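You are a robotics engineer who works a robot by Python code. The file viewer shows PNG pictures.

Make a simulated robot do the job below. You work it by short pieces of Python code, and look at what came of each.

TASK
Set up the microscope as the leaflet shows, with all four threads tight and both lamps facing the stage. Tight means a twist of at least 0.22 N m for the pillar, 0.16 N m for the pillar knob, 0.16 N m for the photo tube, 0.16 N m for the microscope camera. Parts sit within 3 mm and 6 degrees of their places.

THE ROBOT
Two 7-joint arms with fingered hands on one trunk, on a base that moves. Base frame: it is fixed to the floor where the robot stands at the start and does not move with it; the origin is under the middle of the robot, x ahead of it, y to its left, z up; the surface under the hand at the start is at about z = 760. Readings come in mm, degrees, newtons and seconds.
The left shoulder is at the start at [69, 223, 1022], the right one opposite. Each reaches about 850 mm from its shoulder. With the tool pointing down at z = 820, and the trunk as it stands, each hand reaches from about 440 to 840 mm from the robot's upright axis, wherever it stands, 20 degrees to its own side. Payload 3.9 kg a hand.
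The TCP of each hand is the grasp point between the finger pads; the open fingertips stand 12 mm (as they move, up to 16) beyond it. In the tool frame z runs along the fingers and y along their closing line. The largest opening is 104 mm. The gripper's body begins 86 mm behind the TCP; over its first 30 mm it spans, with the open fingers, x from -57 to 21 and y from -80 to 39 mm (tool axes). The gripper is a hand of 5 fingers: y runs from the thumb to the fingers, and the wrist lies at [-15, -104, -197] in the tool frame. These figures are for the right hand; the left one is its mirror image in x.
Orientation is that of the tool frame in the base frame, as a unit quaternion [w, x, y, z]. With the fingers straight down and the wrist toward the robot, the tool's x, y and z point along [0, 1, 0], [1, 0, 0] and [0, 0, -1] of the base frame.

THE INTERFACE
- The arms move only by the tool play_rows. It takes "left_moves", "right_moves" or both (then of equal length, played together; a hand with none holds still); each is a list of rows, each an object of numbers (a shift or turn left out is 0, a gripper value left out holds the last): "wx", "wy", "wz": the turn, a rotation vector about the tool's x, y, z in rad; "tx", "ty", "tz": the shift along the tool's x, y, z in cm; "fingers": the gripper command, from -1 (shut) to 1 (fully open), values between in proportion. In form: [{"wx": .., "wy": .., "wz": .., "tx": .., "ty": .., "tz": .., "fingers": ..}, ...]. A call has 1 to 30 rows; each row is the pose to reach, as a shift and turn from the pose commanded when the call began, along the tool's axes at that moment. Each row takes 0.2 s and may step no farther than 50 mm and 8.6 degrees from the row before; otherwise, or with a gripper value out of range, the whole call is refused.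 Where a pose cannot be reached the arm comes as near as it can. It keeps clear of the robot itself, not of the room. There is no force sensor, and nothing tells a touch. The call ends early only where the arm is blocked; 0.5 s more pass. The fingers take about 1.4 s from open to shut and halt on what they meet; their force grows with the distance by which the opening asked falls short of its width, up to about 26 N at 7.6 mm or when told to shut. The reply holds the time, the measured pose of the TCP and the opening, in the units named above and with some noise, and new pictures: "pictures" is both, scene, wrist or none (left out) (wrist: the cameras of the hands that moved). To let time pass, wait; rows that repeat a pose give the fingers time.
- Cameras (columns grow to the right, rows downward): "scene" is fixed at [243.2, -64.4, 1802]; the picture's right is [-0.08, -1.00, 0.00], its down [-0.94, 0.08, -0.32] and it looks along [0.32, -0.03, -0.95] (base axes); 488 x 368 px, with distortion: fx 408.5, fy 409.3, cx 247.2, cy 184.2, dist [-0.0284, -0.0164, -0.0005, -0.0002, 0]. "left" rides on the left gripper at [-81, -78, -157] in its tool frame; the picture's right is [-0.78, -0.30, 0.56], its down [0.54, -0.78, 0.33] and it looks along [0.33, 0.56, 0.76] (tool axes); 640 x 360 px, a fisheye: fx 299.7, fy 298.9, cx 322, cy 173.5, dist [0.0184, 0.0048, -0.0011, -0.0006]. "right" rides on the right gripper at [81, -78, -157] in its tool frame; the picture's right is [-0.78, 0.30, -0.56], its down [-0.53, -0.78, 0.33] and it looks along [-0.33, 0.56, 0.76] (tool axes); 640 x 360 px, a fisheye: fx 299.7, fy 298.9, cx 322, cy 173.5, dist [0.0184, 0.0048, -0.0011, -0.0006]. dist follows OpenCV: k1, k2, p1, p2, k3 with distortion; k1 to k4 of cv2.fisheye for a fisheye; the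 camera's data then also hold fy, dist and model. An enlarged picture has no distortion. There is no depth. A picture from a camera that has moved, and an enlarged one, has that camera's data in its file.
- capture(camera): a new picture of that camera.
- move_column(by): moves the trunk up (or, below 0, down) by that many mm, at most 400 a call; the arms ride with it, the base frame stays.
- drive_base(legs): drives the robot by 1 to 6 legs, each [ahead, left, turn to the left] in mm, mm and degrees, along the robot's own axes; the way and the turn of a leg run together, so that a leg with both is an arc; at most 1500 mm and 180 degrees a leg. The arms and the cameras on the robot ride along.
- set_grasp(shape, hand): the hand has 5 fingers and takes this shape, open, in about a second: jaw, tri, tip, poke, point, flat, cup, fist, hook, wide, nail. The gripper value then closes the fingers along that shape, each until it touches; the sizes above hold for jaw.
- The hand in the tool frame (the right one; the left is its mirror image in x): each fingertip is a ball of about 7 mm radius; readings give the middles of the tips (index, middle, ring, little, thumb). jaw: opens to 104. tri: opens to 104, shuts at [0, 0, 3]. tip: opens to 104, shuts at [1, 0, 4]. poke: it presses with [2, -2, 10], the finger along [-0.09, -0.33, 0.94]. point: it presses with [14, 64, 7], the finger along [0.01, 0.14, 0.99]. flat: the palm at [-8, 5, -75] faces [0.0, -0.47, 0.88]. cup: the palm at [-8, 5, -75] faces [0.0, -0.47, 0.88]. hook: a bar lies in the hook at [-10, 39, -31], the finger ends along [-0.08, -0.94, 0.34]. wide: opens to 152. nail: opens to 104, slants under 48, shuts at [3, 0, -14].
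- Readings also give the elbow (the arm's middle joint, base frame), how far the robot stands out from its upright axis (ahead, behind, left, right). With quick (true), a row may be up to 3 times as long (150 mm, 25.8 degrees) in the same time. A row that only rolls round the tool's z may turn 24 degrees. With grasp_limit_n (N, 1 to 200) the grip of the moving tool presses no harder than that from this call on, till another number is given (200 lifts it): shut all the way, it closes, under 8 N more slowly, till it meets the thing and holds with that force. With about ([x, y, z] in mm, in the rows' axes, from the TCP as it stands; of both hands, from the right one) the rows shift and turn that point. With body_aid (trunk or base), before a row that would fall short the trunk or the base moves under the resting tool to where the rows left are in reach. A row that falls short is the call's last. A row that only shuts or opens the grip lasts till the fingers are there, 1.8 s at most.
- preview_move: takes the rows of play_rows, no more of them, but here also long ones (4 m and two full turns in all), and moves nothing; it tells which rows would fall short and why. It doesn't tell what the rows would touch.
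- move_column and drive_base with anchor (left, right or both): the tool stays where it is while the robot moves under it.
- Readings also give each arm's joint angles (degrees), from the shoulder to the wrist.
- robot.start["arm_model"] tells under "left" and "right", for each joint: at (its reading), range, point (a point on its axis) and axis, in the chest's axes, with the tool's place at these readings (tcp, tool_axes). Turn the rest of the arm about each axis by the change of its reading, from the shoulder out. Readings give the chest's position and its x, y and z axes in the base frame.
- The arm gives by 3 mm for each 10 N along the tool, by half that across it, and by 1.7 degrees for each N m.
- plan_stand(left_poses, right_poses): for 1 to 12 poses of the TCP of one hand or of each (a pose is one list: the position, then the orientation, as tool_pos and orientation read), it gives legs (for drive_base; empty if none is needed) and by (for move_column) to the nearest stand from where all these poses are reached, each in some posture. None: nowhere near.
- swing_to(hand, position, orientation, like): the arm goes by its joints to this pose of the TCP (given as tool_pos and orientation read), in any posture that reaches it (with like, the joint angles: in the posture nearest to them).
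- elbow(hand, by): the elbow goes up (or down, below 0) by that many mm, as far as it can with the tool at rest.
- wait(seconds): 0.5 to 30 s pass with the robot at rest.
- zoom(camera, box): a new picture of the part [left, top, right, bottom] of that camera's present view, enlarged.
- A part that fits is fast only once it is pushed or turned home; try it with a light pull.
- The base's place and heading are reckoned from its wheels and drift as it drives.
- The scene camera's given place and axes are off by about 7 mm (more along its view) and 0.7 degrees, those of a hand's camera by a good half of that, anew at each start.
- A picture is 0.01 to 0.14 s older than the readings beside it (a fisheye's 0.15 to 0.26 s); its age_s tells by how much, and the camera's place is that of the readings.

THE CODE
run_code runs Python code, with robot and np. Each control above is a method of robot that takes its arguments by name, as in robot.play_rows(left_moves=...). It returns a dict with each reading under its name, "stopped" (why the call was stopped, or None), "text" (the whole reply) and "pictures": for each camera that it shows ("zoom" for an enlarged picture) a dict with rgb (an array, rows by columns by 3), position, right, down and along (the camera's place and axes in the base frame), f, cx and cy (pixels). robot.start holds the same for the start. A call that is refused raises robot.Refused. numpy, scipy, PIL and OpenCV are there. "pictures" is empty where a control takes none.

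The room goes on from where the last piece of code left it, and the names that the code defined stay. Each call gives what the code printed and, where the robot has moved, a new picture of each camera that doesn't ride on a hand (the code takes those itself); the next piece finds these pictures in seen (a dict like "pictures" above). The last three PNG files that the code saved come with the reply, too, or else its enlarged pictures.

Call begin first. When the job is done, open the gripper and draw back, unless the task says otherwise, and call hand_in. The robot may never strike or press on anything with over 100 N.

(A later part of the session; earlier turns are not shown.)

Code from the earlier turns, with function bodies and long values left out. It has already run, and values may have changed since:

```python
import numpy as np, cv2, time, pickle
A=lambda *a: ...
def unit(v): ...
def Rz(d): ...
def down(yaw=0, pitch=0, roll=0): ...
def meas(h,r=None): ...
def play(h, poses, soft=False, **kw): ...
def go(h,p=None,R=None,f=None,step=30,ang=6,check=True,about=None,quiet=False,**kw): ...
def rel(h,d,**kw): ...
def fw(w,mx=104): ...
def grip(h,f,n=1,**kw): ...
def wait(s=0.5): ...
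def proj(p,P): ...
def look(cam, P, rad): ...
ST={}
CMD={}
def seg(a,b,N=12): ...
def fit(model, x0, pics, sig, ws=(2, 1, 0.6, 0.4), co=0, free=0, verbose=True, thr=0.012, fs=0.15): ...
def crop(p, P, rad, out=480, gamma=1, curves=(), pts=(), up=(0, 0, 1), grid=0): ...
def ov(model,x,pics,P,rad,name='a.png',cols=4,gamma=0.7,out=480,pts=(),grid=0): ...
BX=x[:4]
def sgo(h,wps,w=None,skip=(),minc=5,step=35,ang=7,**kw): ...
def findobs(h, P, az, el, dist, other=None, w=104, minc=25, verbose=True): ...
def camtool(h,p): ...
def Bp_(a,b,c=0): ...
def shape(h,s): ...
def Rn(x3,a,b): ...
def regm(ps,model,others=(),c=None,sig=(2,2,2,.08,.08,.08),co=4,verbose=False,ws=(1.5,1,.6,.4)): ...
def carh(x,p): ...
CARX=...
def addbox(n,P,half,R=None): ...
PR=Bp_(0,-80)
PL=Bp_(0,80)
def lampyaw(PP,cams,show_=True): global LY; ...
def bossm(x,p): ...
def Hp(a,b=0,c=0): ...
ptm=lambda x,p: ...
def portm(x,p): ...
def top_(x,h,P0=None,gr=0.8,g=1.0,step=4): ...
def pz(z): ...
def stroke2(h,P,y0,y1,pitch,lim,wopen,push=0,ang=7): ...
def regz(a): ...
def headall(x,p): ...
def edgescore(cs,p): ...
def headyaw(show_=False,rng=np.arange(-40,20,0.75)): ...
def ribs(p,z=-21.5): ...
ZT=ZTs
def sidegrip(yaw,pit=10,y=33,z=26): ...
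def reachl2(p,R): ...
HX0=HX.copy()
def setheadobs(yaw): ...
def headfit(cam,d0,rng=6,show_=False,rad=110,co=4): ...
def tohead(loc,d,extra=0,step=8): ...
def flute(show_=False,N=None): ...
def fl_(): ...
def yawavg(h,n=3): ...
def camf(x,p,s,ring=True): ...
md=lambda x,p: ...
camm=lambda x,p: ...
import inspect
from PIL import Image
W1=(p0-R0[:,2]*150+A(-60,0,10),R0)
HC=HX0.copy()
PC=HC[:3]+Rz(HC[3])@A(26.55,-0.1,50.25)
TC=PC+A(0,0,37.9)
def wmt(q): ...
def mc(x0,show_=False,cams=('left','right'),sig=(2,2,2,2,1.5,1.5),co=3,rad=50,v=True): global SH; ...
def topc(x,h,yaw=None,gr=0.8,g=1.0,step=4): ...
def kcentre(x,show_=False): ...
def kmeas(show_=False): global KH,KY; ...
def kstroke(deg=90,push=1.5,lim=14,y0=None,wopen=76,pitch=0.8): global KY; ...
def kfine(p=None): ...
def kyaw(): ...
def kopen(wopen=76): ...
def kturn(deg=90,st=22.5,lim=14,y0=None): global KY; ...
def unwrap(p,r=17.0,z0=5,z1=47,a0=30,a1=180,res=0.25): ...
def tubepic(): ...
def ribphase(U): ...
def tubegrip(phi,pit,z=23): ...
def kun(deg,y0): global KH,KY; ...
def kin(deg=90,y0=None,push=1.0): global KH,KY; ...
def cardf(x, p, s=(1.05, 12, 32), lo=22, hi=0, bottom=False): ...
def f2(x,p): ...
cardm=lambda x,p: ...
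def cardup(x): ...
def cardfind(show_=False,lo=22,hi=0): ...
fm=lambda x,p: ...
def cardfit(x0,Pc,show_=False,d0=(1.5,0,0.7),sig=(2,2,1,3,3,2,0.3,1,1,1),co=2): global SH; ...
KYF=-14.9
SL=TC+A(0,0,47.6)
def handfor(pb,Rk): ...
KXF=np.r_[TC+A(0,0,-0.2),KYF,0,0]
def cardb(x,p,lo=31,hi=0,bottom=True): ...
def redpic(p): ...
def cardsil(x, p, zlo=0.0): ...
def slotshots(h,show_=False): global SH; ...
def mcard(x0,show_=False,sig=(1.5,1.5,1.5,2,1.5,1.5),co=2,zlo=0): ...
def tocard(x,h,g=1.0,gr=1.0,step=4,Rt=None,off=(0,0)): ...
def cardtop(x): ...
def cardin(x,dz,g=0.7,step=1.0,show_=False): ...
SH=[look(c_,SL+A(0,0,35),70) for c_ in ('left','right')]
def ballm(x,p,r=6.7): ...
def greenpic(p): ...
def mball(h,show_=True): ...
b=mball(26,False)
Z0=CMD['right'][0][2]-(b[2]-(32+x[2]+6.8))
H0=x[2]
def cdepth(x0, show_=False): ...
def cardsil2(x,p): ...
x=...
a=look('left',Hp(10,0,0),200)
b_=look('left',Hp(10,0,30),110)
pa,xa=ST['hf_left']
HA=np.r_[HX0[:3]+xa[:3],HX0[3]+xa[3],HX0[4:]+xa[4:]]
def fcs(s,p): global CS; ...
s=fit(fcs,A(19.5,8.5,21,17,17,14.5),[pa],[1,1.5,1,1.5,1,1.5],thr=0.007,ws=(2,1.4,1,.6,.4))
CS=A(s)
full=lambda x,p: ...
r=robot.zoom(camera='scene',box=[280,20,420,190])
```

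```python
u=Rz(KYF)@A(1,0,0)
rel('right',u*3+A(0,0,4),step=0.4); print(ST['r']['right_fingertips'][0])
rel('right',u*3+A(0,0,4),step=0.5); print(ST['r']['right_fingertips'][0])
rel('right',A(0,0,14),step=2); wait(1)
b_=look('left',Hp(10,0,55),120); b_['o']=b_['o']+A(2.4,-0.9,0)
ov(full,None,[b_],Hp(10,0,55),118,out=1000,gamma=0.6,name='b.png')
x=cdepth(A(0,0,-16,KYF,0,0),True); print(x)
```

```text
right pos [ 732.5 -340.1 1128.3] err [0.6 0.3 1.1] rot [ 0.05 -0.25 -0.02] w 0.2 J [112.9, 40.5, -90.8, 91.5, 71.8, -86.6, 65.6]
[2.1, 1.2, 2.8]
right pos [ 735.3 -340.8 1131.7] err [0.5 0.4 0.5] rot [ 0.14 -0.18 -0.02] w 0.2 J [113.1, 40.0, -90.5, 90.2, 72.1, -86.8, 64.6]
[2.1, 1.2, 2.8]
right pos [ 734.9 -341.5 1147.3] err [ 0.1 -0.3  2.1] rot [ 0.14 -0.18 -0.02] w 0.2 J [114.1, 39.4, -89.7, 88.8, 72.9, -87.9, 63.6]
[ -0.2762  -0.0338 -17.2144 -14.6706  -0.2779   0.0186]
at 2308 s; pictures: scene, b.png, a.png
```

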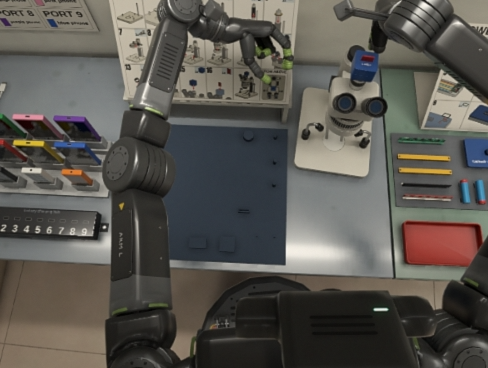

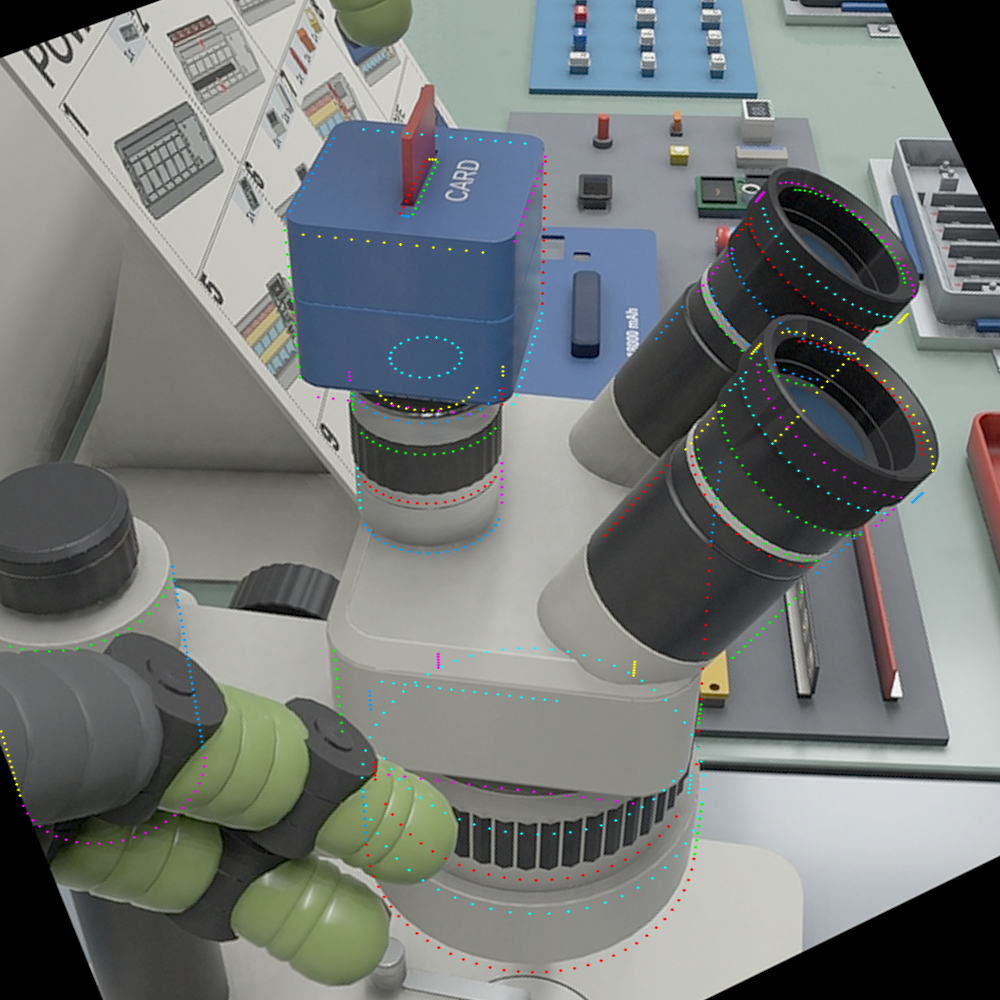

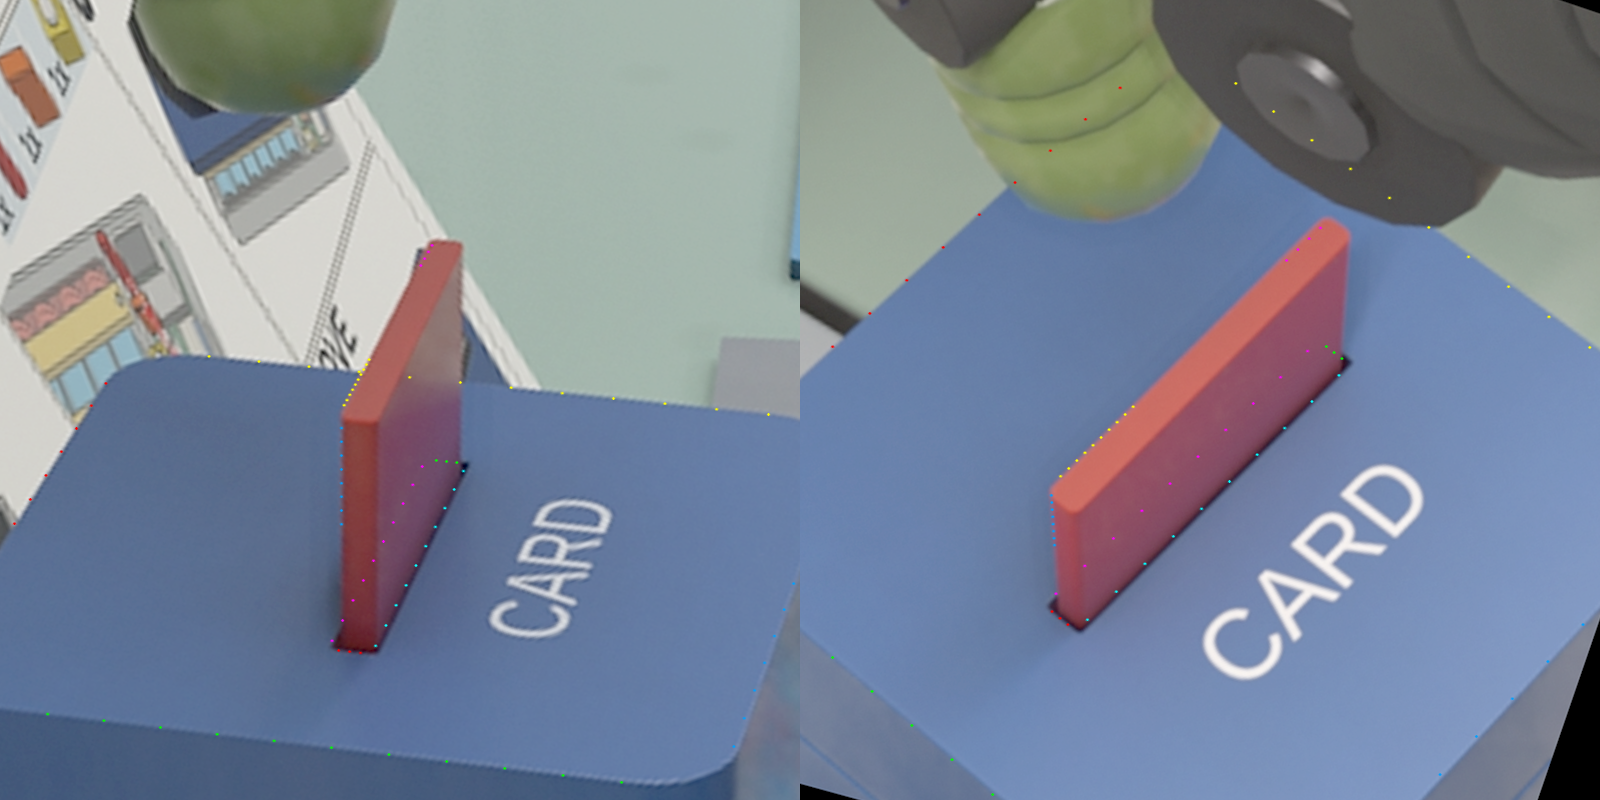

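```python
rel('right',A(0,0,15),step=8)
OLS=CMD['left']
r=robot.capture(camera='scene')
LP=A(792,-135,915)
for az,el,d in ((-10,30,230),(-20,30,230),(-20,40,250),(0,35,280)):
    o=findobs('left',LP,az,el,d,w=38)
    if o is not None: break
r=sgo('left',[(A(690,-110,1060),OLS[1]),o],w=38)
wait(0.5); a=look('left',LP,90); Image.fromarray(crop(a,LP,85,out=900,gamma=0.8)).save('a.png') if isinstance(crop(a,LP,85,out=90),np.ndarray) else crop(a,LP,85,out=900,gamma=0.8).save('a.png')
```

```text
right pos [ 734.4 -341.2 1161. ] err [-0.4 -0.   0.8] rot [ 0.05 -0.25 -0.02] w 0.2 J [115.2, 38.5, -88.9, 87.2, 73.7, -89.2, 62.3]
obs [729. -36. 907.] ((45.7, 'ledge', 10), 239, array([ 70.,  36., -78., 103.,  27., -64.,  56.]), (50, -90)) 61
clearance (45.7, 'ledge', 10, 12, 13) other arm 174
left pos [730.5 -36.2 906.6] err [ 1.1 -0.2 -0.2] rot [-0.11  0.23 -0.02] w 38.6 J [70.0, 35.6, -76.9, 103.2, 27.8, -64.7, 55.1]
Traceback (most recent call last):
  File "code307", line 9, in <module>
    wait(0.5); a=look('left',LP,90); Image.fromarray(crop(a,LP,85,out=900,gamma=0.8)).save('a.png') if isinstance(crop(a,LP,85,out=90),np.ndarray) else crop(a,LP,85,out=900,gamma=0.8).save('a.png')
                                                                                                                                                        ^^^^^^^^^^^^^^^^^^^^^^^^^^^^^^^^^^^^
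AttributeError: 'dict' object has no attribute 'save'
at 2313 s; pictures: scene, 4267_zoom.png
```

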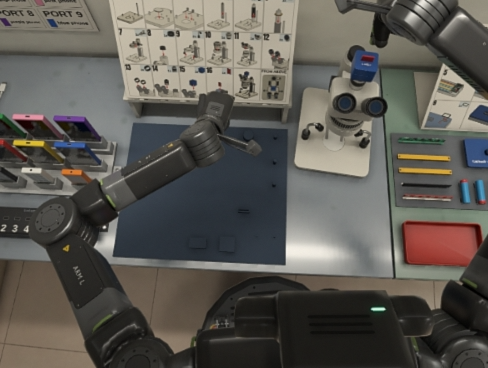

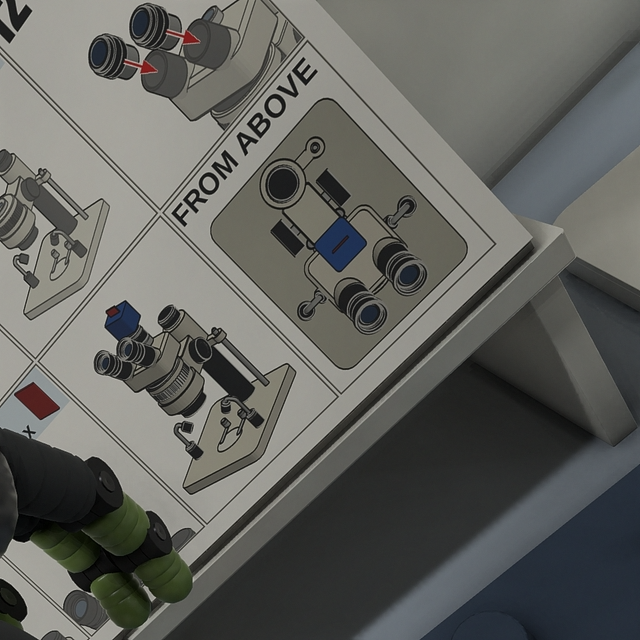

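```python
def raypt(p,u,v,d):
    r=p['R']@A((u-p['cx'])/p['f'],(v-p['cy'])/p['f'],1); return p['o']+unit(r)*d
Pq=raypt(a,121,318,240); print(Pq, proj(a,Pq[None]))
q=look('left',Pq,22); print(q['f'])
ov(lambda x,p:[],None,[q],Pq,10,out=1000,gamma=0.7)
Pq2=raypt(a,180,390,230); q2=look('left',Pq2,45); ov(lambda x,p:[],None,[q2],Pq2,40,out=1000,gamma=0.7,name='b.png')
```

```text
[ 822.4189 -101.5184  946.7971] [[121. 318.]]
2387.5
at 2313 s; pictures: a.png, b.png
```

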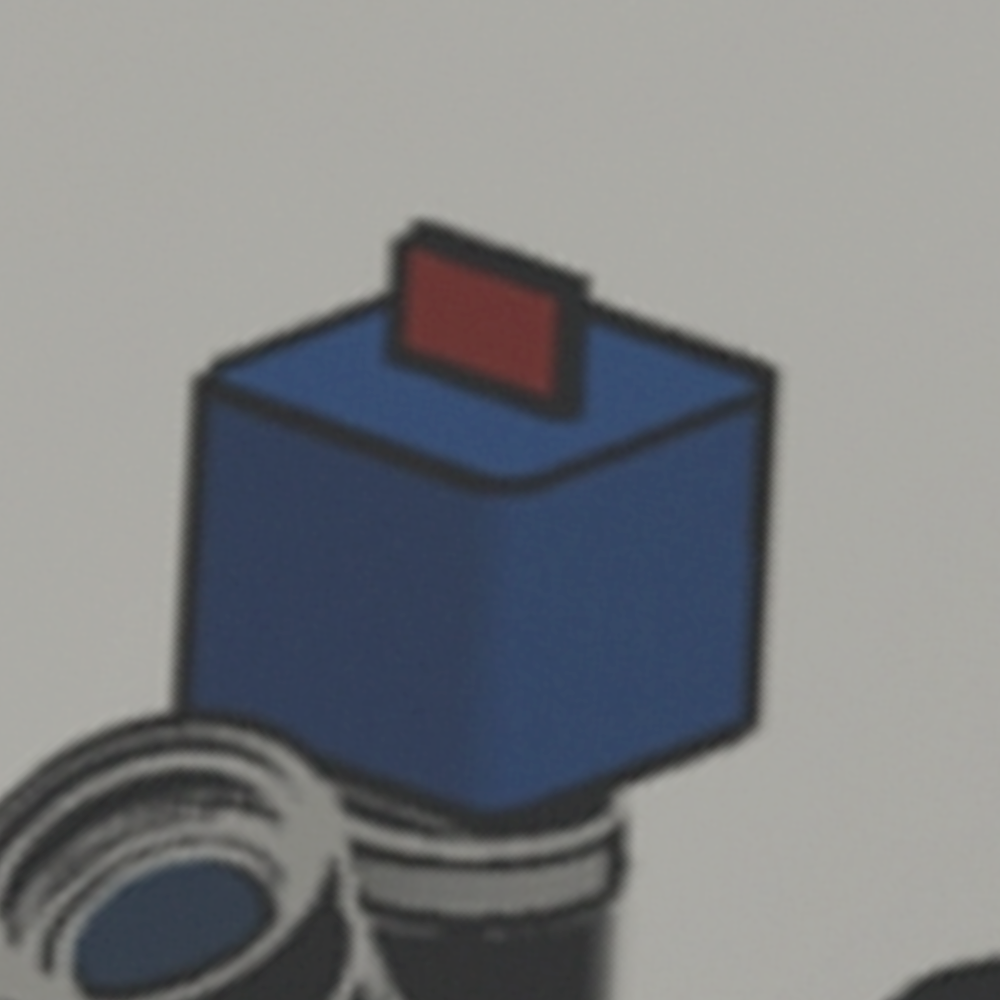

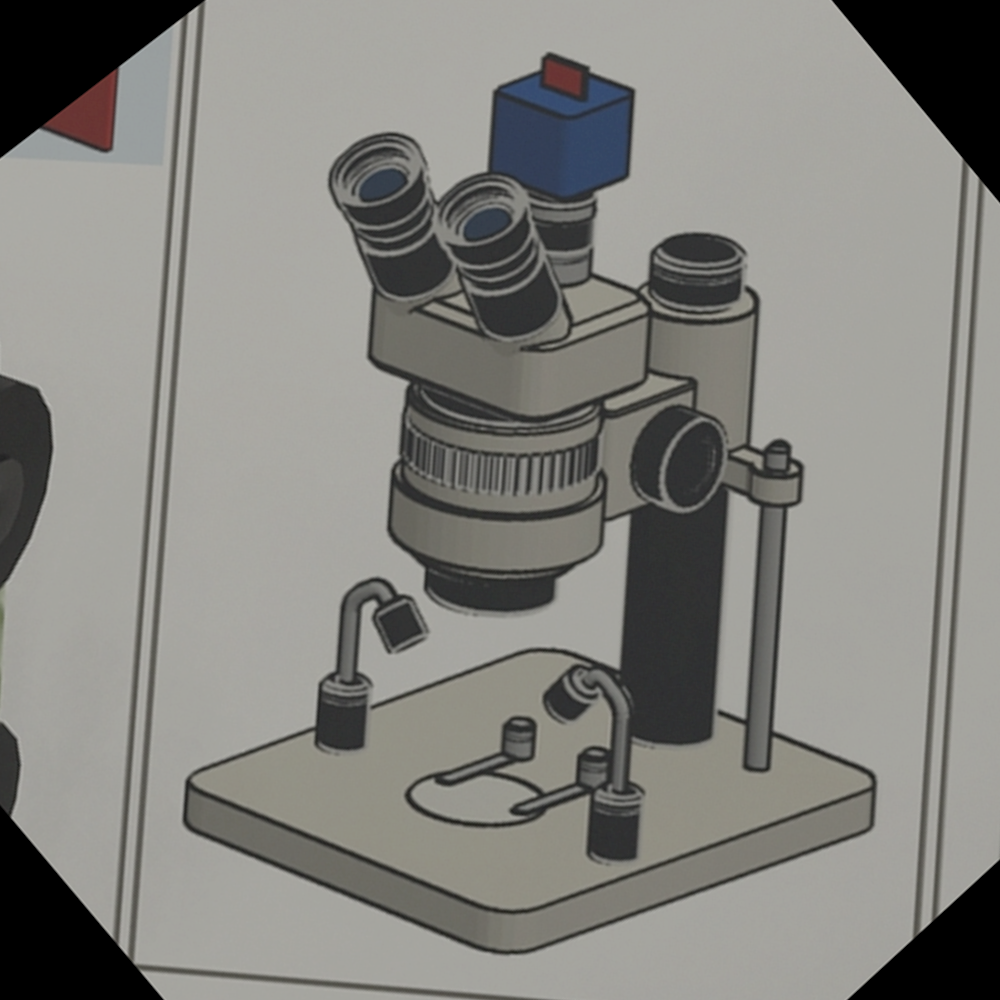

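```python
r=sgo('left',[(A(690,-110,1060),OLS[1]),OLS],w=38)
go('right',A(727.8,-338.5,1160),down(-14.6))
shape('right','tip'); grip('right',-1,n=4,grasp_limit_n=200); wait(0.5)
t=A(ST['r']['right_fingertips']); print(t)
c,C=CMD['right']; mid=(t[0]+t[4])/2; dv=t[0]-t[4]; print('tilt of the tips',np.degrees(np.arctan2(dv[2],dv[1])).round(1),'skew',np.degrees(np.arctan2(dv[0],dv[1])).round(1))
go('right',SL+A(-2.7,0,14.8+5+9)-C@mid,step=6)
def pairm(x,p):
    cs=[]
    for c,r,a0,a1 in ((SL+x[:3],6.7,75,170),(SL+x[3:6],7.3,10,105)):
        v=unit(c-p['o']); u=unit(np.cross(v,A(0,0,1))); w=np.cross(v,u); w=w*np.sign(-w[2])
        a=np.radians(np.linspace(180-a1+20,180-a0+20,14)) if False else np.radians(np.linspace(45,135,16))
        cs.append(c+r*(np.cos(a)[:,None]*u+np.sin(a)[:,None]*w))
    return cs
def mpair(h,show_=True):
    slotshots(h-10); ct,cR=camtool('right',SH[1]); t=A(ST['r']['right_fingertips']); b0=np.r_[ct+cR@t[0]-SL,ct+cR@t[4]-SL]
    print('by readings',(Rz(KYF).T@b0[:3]).round(2),(Rz(KYF).T@b0[3:]).round(2))
    if show_: ov(lambda x,p:pairm(x,p)+camm(KXF,p)[:8]+[seg(SL+A(0,0,15),SL+A(0,0,40),26)],b0,SH,SL+A(0,0,h/2+8),h/2+14,out=800,gamma=0.6)
    return (b0[:3]+b0[3:])/2
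b=mpair(29)
```

```text
clearance (55.8, 'leaflet', 10, 0, 13) other arm 147
left pos [ 727.7 -157.  1096. ] err [ 1.7 -1.3  3.6] rot [-0.13  0.08  0.03] w 38.6 J [88.5, 5.9, -55.1, 31.7, 115.4, -87.5, -12.1]
right pos [ 727.3 -338.  1161.3] err [-0.5  0.5  1.3] rot [ 0.14 -0.18  0.06] w 0.2 J [116.9, 39.0, -89.9, 88.7, 75.0, -89.2, 63.0]
right width 0.0 tips [[2.1, 1.1, 2.8], [-9.5, -4.2, -51.9], [-24.7, -6.4, -59.6], [-36.4, -8.1, -65.6], [-3.6, -6.8, 3.0]]
[[  3.2  -3.6   1.1]
 [ -9.   -4.4 -54.1]
 [-24.4  -6.7 -60.3]
 [-35.7  -7.2 -66.7]
 [ -6.5   0.4  -0.4]]
tilt of the tips 159.4 skew 112.4
right pos [ 729.  -337.2 1136. ] err [-0.5 -0.4  0.1] rot [ 0.23 -0.11  0.06] w 0.0 J [114.4, 39.9, -90.5, 90.9, 73.1, -87.5, 64.8]
by readings [-13.53   6.11  33.42] [ 7.93 -4.47 32.67]
at 2327 s; pictures: scene, a.png
```

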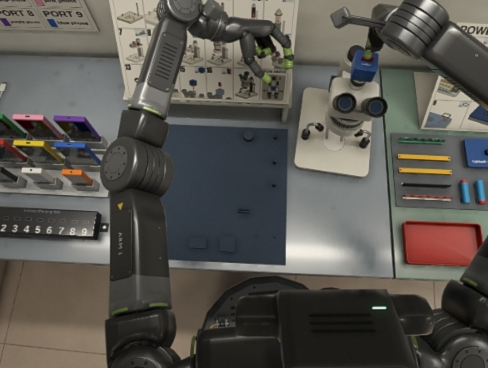

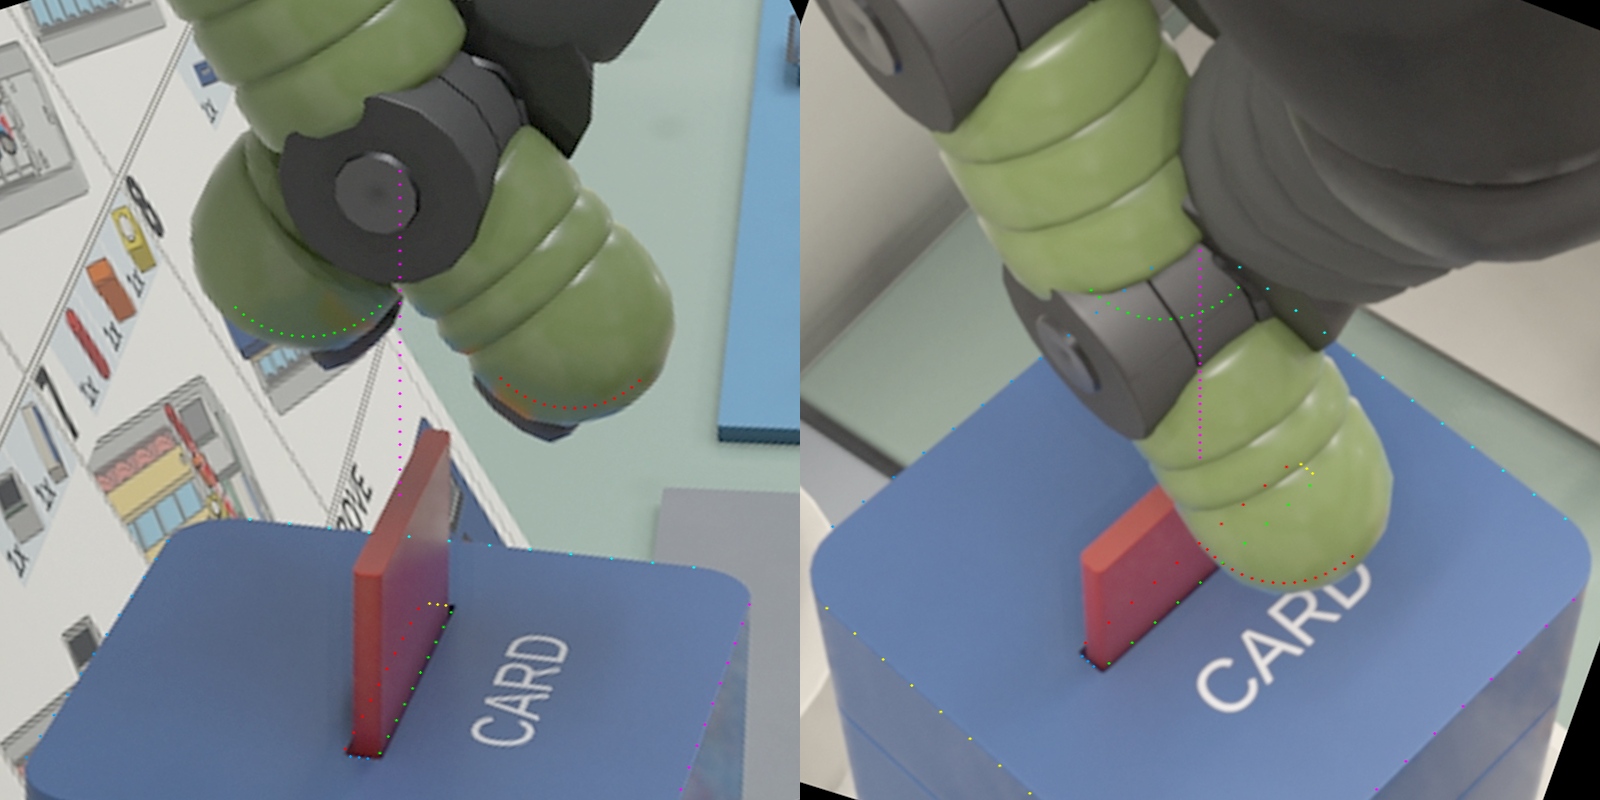

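```python
rel('right',A(0,0,20),step=6)
grip('right',fw(25),n=3,grasp_limit_n=8); print(ST['r']['right_fingertips'])
c,C=CMD['right']; play('right',[(c,C,fw(a)) for a in (20,15,10,6,3,1.5,1.5,1.5)]); wait(1)
t=A(ST['r']['right_fingertips']); print(t,ST['r']['right_gripper_width'],fw(1.5))
mid=(t[0]+t[4])/2
go('right',SL+A(-2.7,0,14.8+5+8)-C@mid,step=6)
b=mpair(28)
```

```text
right pos [ 729.9 -337.2 1156.3] err [ 0.4 -0.4  0.4] rot [ 0.23 -0.11  0.06] w 0.0 J [115.9, 39.1, -89.3, 88.9, 74.4, -89.2, 63.1]
right width 25.1 tips [[-0.8, 19.1, 3.3], [-9.1, -2.9, -46.6], [-25.3, -6.4, -56.0], [-37.0, -8.6, -61.8], [0.8, -21.1, 2.9]]
[[-0.8, 19.1, 3.3], [-9.1, -2.9, -46.6], [-25.3, -6.4, -56.0], [-37.0, -8.6, -61.8], [0.8, -21.1, 2.9]]
[[  0.8   5.5   4.2]
 [ -7.7  -2.5 -58.6]
 [-23.9  -4.8 -65. ]
 [-37.2  -6.2 -69.5]
 [  0.7  -5.1   2.4]] 0.0 -0.9711538461538461
right pos [ 727.4 -338.2 1139. ] err [0.2 0.5 1.1] rot [ 0.14 -0.18  0.06] w 0.0 J [115.3, 40.3, -91.3, 91.4, 73.8, -87.3, 64.9]
by readings [ 3.83 -0.39 27.12] [-6.76 -0.45 28.97]
at 2337 s; pictures: scene, a.png
```

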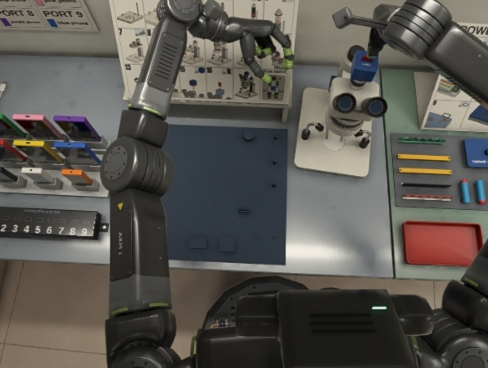

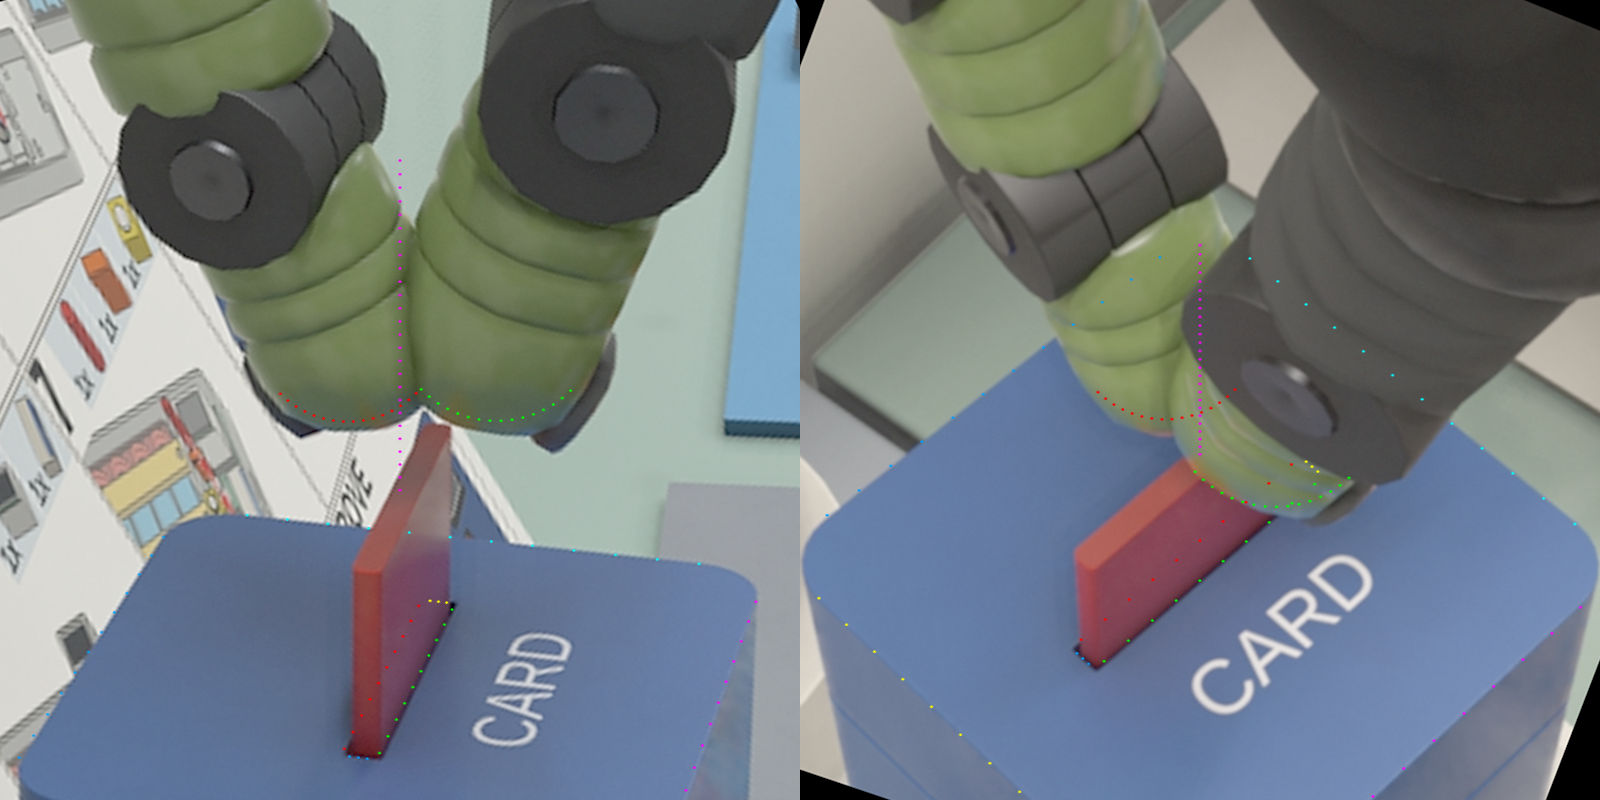

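```python
def cubepos():
    wait(0.5); a=look('left',SL+A(0,0,-6),48)
    return regm([a],lambda q:camm(KXF,q),c=SL,sig=(3,3,3,.2,.2,.3),co=4,ws=(1.5,1,.6,.4))
u=Rz(KYF)@A(1,0,0); X0=cubepos(); print(X0.round(2))
rel('right',u*1.1+A(0,0,-5.5),step=2); b=mpair(22,False)
Z0=CMD['right'][0][2]-(b[2]-0.7-20.1); xs=A(0,0,-17.2,KYF,0,0)
def cd2(x0):
    slotshots(0); RP=[redpic(p) for p in SH]
    return fit(cardsil2,x0,RP,[.3,.3,1,.5,.7,.7],thr=0.02,ws=(1.2,.8,.5,.3),verbose=False)
xs=cd2(xs); H0=xs[2]; print('depth',H0)
for k in range(7):
    rel('right',A(0,0,-(2.0 if k==0 else 1.0)),step=0.5,quiet=True); xs=cd2(xs); push=Z0-CMD['right'][0][2]; X=cubepos()-X0; t=ST['r']['right_fingertips']
    print('pushed %.1f depth %.2f give %.1f'%(push,-xs[2],push-(H0-xs[2])),'cube',X[:3].round(1),'tips',t[0],t[4],'err',(meas('right')[0]-CMD['right'][0]).round(1))
    if np.hypot(X[0],X[1])>1.3 or push-(H0-xs[2])>5.2: break
ov(lambda x,p:camm(KXF,p)[:8]+cardsil2(x,p),xs,SH,SL+A(0,0,10),23,out=800,gamma=0.6)
```

```text
[-2.18 -0.74 -0.57 -0.03 -0.31  0.54]
right pos [ 727.7 -339.3 1133.8] err [-0.5 -0.4  1.4] rot [ 0.23 -0.11  0.06] w 0.0 J [114.7, 40.6, -91.4, 91.7, 73.4, -86.9, 65.2]
by readings [ 4.68 -0.97 21.72] [-5.91 -1.02 23.57]
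depth -17.284305603573216
pushed 0.2 depth 17.20 give 0.2 cube [-0.  0. -0.] tips [1.1, 6.4, 4.1] [0.7, -5.1, 2.4] err [-1.  -0.1  0.3]
pushed 1.2 depth 17.13 give 1.3 cube [-0.2  0.  -0. ] tips [2.7, 4.0, 4.1] [-0.1, -2.8, 2.1] err [-0.5 -0.2  1.3]
pushed 2.2 depth 17.26 give 2.2 cube [-0.1 -0.  -0.1] tips [2.4, 2.4, 4.5] [-0.1, -2.8, 2.1] err [-0.3  0.9  2.9]
pushed 3.2 depth 17.59 give 2.9 cube [-0.2  0.1 -0. ] tips [1.6, 4.5, 4.6] [-0.1, -2.8, 2.1] err [-0.8  1.   3.6]
pushed 4.2 depth 17.81 give 3.6 cube [-0.   0.2 -0. ] tips [2.2, 3.7, 3.9] [-1.1, -4.1, 3.6] err [-0.6 -0.3  4.4]
pushed 5.2 depth 17.74 give 4.7 cube [ 1.1  1.2 -0.1] tips [3.3, 3.6, 3.7] [-0.8, -3.6, 3.9] err [-0.8 -0.6  5.5]
at 2350 s; pictures: scene, a.png
```

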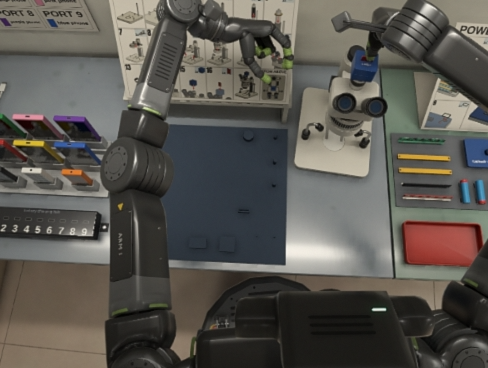

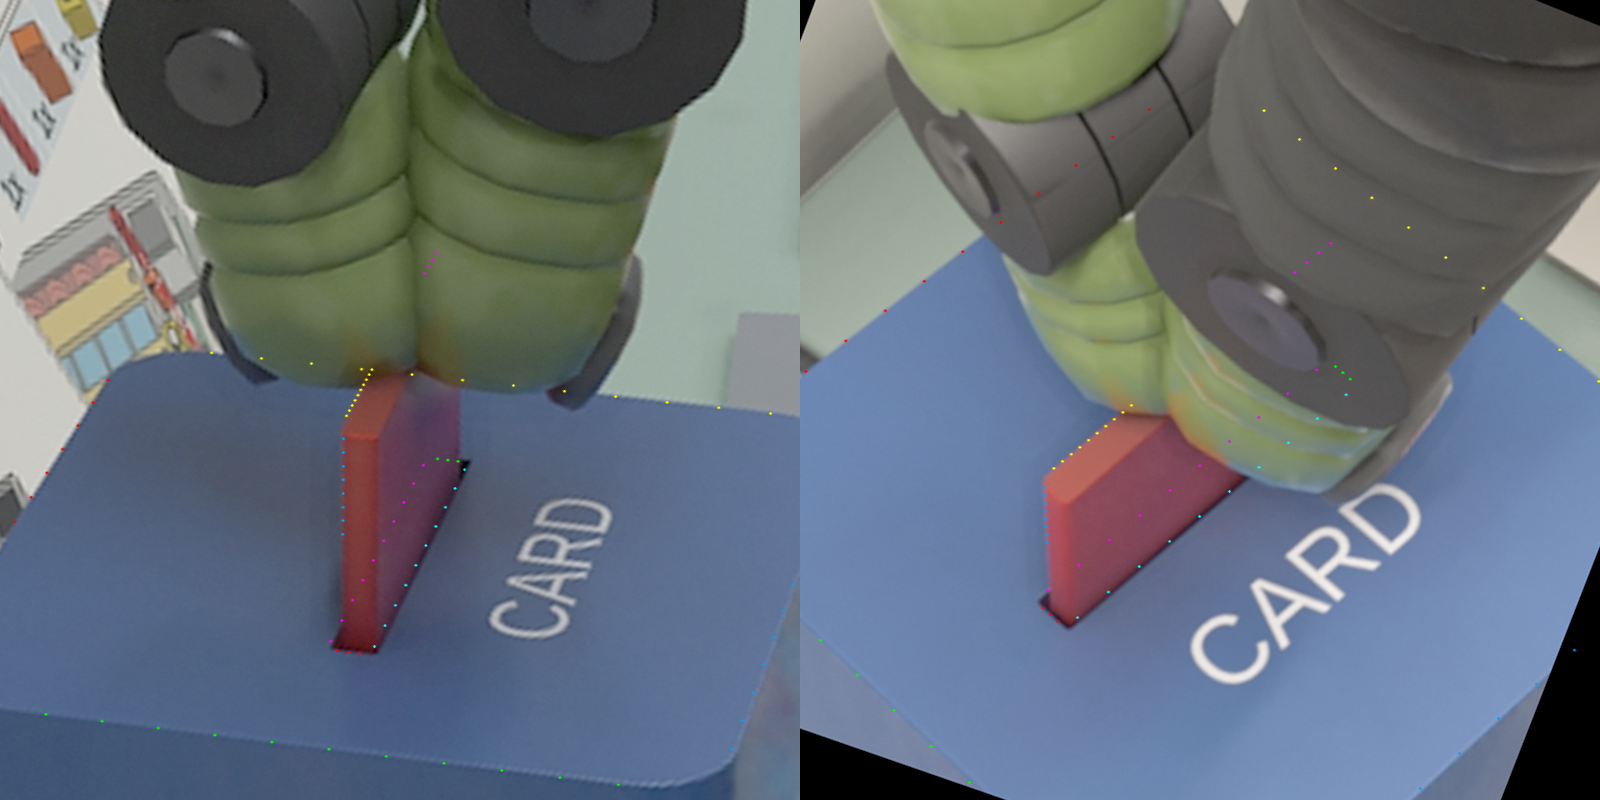

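```python
rel('right',A(0,0,7),step=1); rel('right',A(0,0,20),step=5); wait(2)
xs=cd2(xs); print(xs.round(2),'cube',(cubepos()-X0).round(2))
xs2=cdepth(xs,True); print(xs2.round(2))
```

```text
right pos [ 728.4 -338.6 1134.8] err [0.2 0.3 2.4] rot [ 0.23 -0.11  0.13] w 0.0 J [114.5, 40.4, -91.1, 91.5, 73.2, -87.0, 65.1]
right pos [ 727.6 -338.8 1153.7] err [-0.6  0.1  1.3] rot [ 0.23 -0.11  0.13] w 0.0 J [116.0, 39.5, -90.0, 89.5, 74.4, -88.7, 63.4]
[ -0.25  -0.   -17.72 -14.61  -0.62   0.21] cube [-1.06  0.88  1.73 -0.02 -0.03 -0.05]
[ -0.3   -0.01 -18.02 -14.77  -0.36  -0.01]
at 2365 s; pictures: scene, a.png
```

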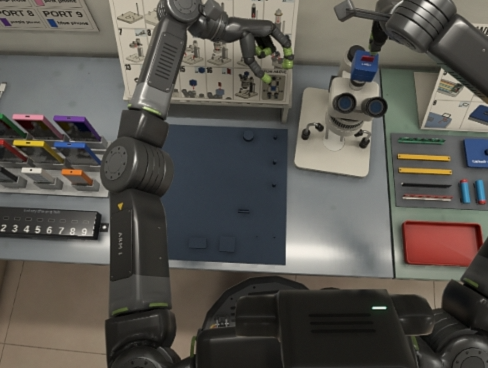

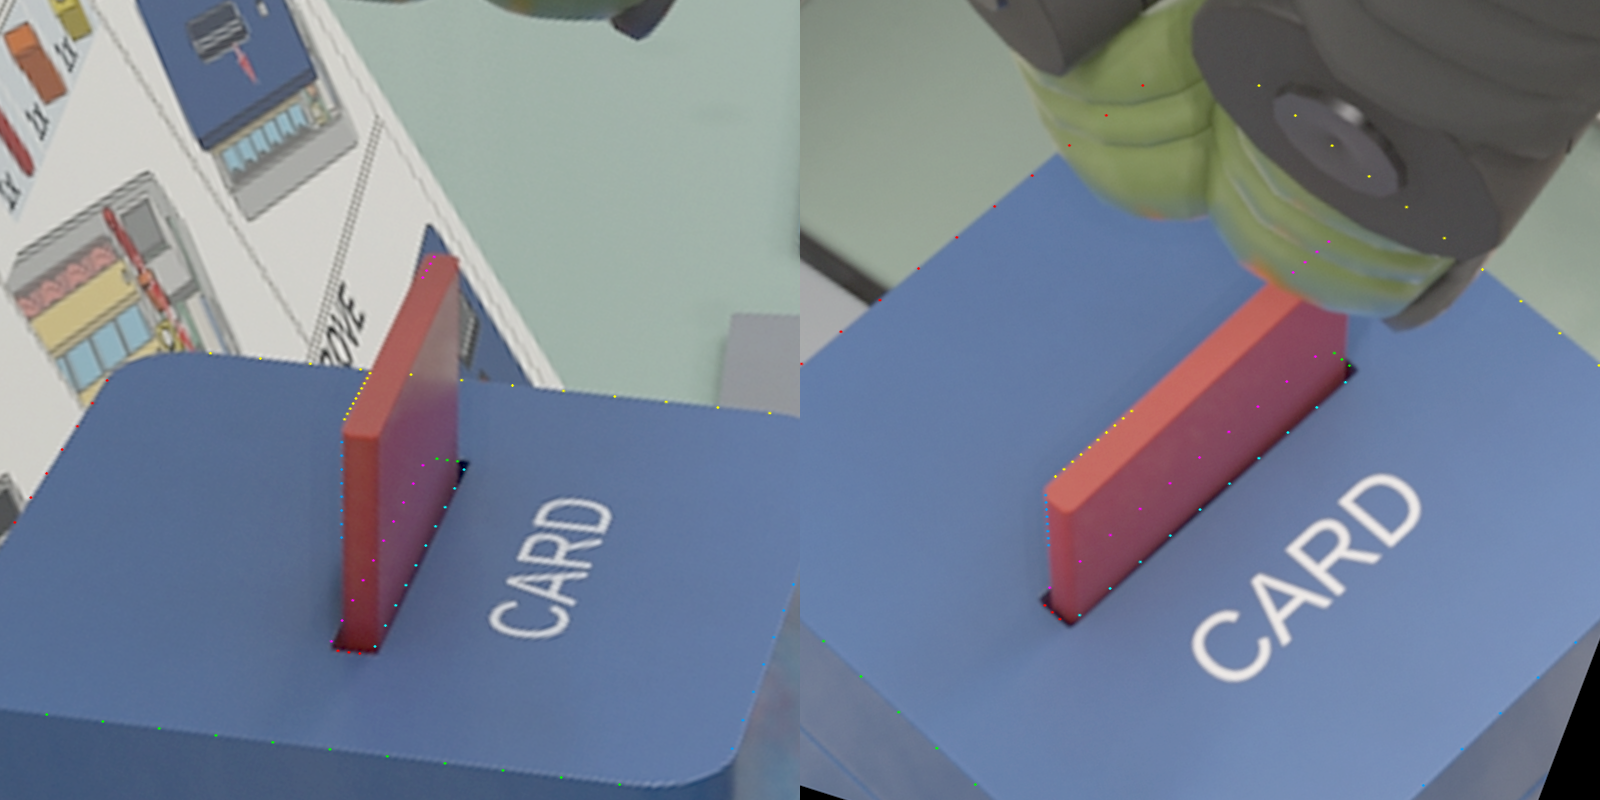

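```python
rel('right',A(0,0,25),step=10)
grip('right',fw(40),n=2,grasp_limit_n=200)
addbox('kcard',SL+A(0,0,7),(2,12,8),Rz(KYF))
r=sgo('right',[(A(660,-400,1200),down(-10)),(A(560,-470,1130),down(0))],w=40)
r=sgo('left',[(A(700,-150,1070),W1[1]),W1],w=38)
print(headyaw(True))
```

```text
right pos [ 727.7 -337.5 1178.5] err [-0.5  1.4  1.1] rot [ 0.23 -0.11  0.13] w 0.0 J [117.8, 38.2, -88.6, 86.7, 75.7, -90.7, 61.3]
right width 40.2 tips [[-0.1, 27.3, 4.8], [-7.9, -3.6, -47.8], [-25.5, -6.5, -54.4], [-36.2, -7.1, -61.6], [1.0, -28.1, 3.1]]
clearance (54.0, 'kcard', 0, 0, 8) other arm 182
right pos [ 560.  -470.8 1131.3] err [ 0.  -0.8  1.3] rot [0. 0. 0.] w 40.2 J [117.2, 79.9, -82.9, 122.3, 85.1, -86.9, 42.8]
clearance (82.3, 'phones', 76, 8, 9) other arm 306
left pos [ 686.5 -157.3 1037.2] err [ 0.3  0.1 -1.8] rot [0.05 0.13 0.07] w 38.6 J [59.3, 35.3, -59.2, 93.1, 106.7, -27.0, 39.6]
[ 0.   -0.01  0.01  5.66  0.06 -0.39]
at 2375 s; pictures: scene, a.png
```

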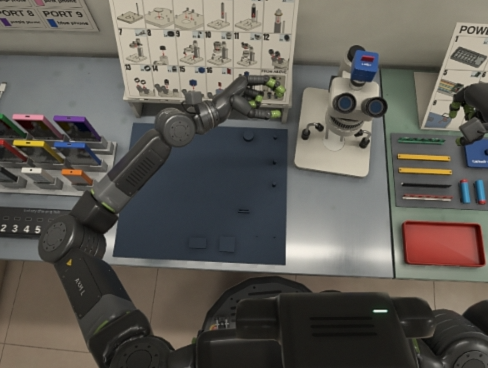

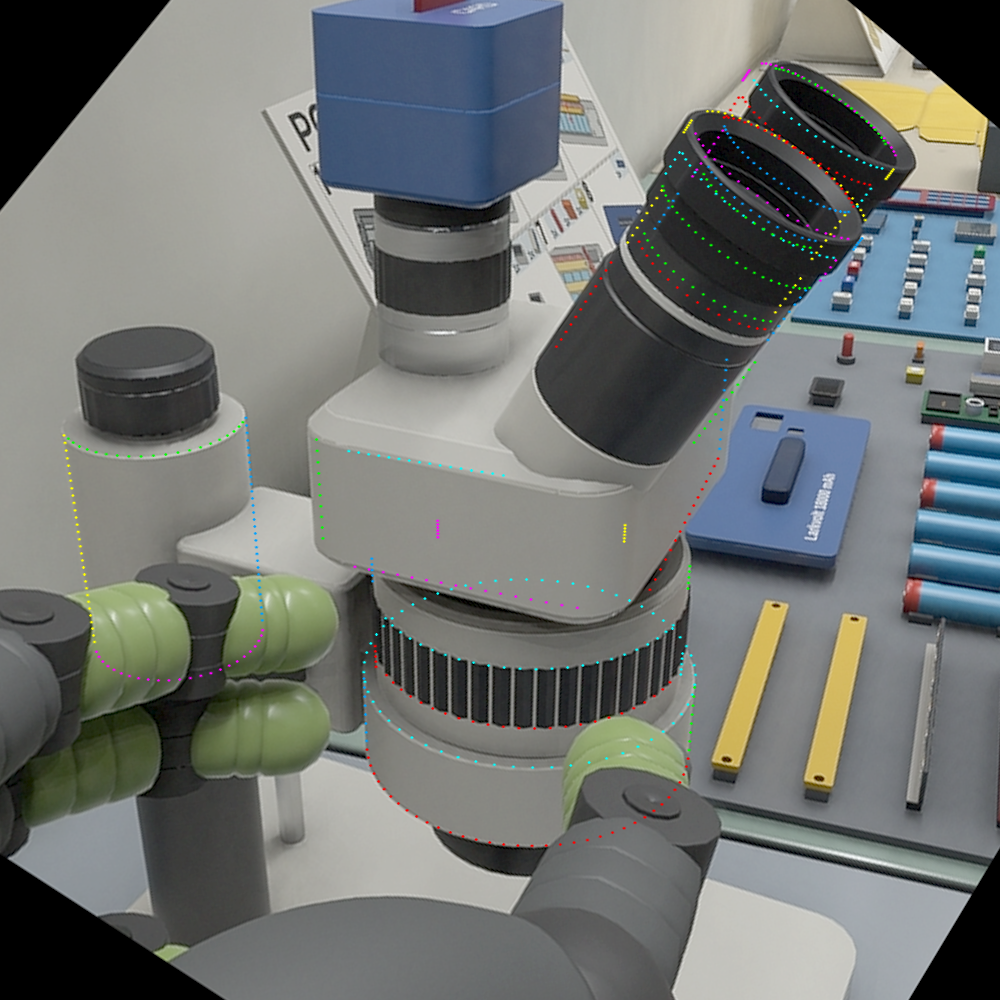

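```python
a=look('left',Hp(10,0,20),150); regz(a)
fh=lambda x,p:headall(np.r_[HX0[:3]+x[:3],HX0[3]+x[3],HX0[4:]+x[4:]],p)
for d0 in (-1.5,0.4,2):
    xh=fit(fh,A(0,0,-0.8,d0,-0.46,0),[a],[0.4,0.4,0.6,1.5,0.3,0.3],thr=0.007,ws=(1.4,1,.6,.4)); print('score',edgescore(fh(xh,a),a))
xh=fit(fh,A(0,0,-0.8,0.4,-0.46,0),[a],[0.4,0.4,0.6,1.5,0.3,0.3],thr=0.007,ws=(1.4,1,.6,.4))
xk=fit(camm,np.r_[TC+A(-0.8,0,-0.8),-14.5,0,0],[a],[1,0.5,1,2,0.4,0.4],thr=0.007,co=2)
print('camera yaw against the stand',round(xk[3]-BX[3],1),'offset',(xk[:3]-TC).round(1))
ov(lambda x,p:fh(x,p)+camm(xk,p)+bossm(ZT,p)+carh(CARX,p),xh,[a],Hp(10,0,25),148,out=1000,gamma=0.6)
```

```text
fit [ 0.5  -0.15 -1.11  0.77 -0.61 -0.06] med [0.19] n [328] 
score 190.71836010621
fit [ 0.49 -0.15 -1.12  0.8  -0.6  -0.05] med [0.18] n [327] 
score 190.58031517253832
fit [ 0.48 -0.15 -1.13  0.82 -0.59 -0.05] med [0.18] n [326] 
score 190.40315936902843
fit [ 0.49 -0.15 -1.12  0.8  -0.6  -0.05] med [0.18] n [327] 
fit [ 729.38 -337.87 1058.96  -13.74   -0.47    0.08] med [0.12] n [141] 
camera yaw against the stand -0.3 offset [-0.9  0.1 -0.2]
at 2375 s; pictures: a.png
```

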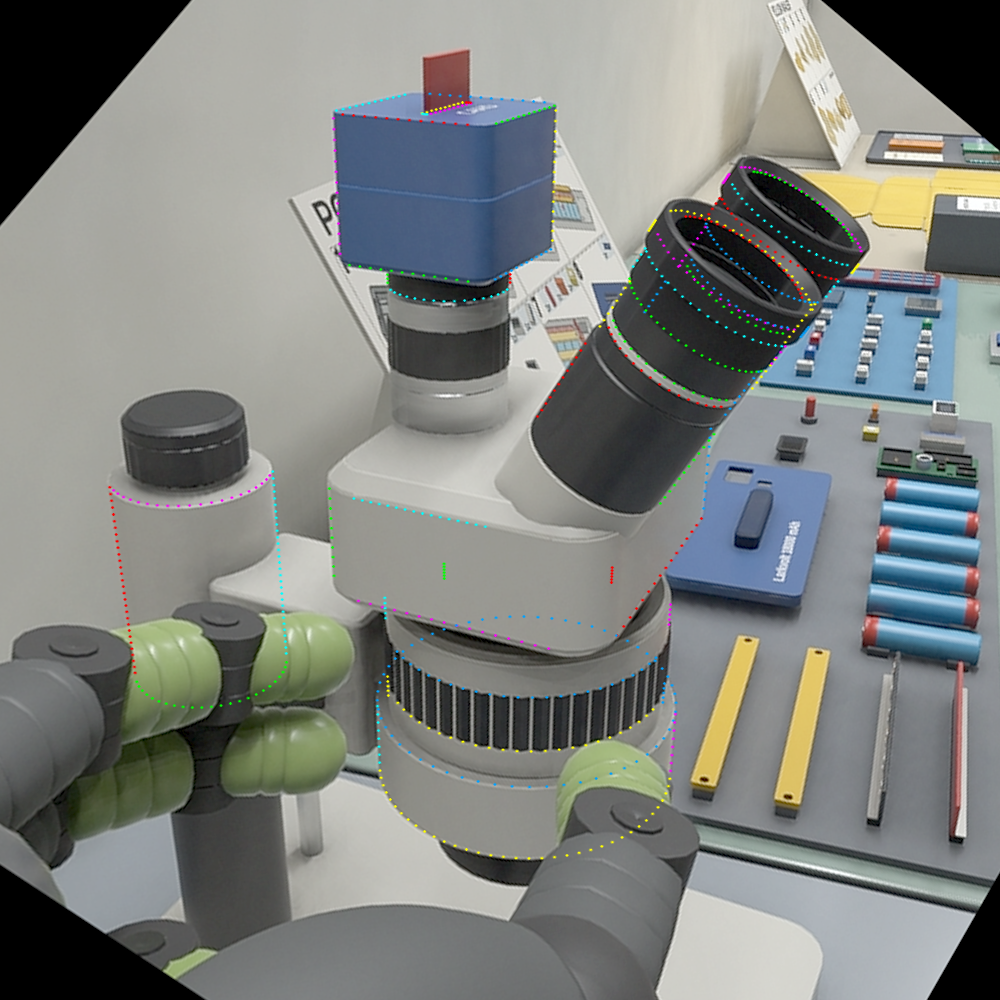

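```python
PV=Bp_(10,0,120)
o=None
for az,el,d in ((-60,22,470),(-55,25,450),(-65,25,480),(-50,20,450)):
    o=findobs('left',PV,az,el,d,w=38)
    if o is not None: break
r=sgo('left',[(A(620,-80,1020),W1[1]),o],w=38)
wait(0.5); a=look('left',Bp_(15,0,165),215)
ov(lambda x,p:[],None,[a],Bp_(15,0,165),205,out=1100,gamma=0.65,name='b.png')
for PP in (PL,PR):
    x_,e=lampyaw(PP,('left',),show_=False); print('lamp',x_.round(1),'off facing',round(e,1))
a=look('left',Bp_(5,0,25),105); ov(lambda x,p:[],None,[a],Bp_(5,0,25),100,out=1000,gamma=0.65,name='c.png')
```

```text
obs [638. -32. 968.] ((126.0, 'phones', 67), 410, array([ 59.,  53., -57., 111.,  87., -43., -21.]), (50, -90)) 63
clearance (87.8, 'phones', 66, 0, 16) other arm 338
left pos [636.4 -30.3 968.5] err [-1.2  1.8  0.1] rot [-0.03 -0.13 -0.09] w 38.6 J [57.3, 52.3, -54.7, 111.2, 86.6, -44.0, -21.2]
yaw errs [np.float64(-0.5), np.float64(-0.5), np.float64(-0.4), np.float64(-0.4), np.float64(12.1)] z [np.float64(-0.22), np.float64(-0.22), np.float64(-0.21), np.float64(-0.21), np.float64(-0.35)]
lamp [ 723.5 -254.6  780.8 -103.8    0.1   -0.1] off facing -0.4
yaw errs [np.float64(-9.9), np.float64(0.3), np.float64(0.3), np.float64(8.9), np.float64(13.1)] z [np.float64(-0.27), np.float64(-0.24), np.float64(-0.24), np.float64(-0.28), np.float64(-0.3)]
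lamp [ 686.3 -410.4  780.8   76.9    0.1   -0. ] off facing 0.3
at 2380 s; pictures: scene, b.png, c.png
```

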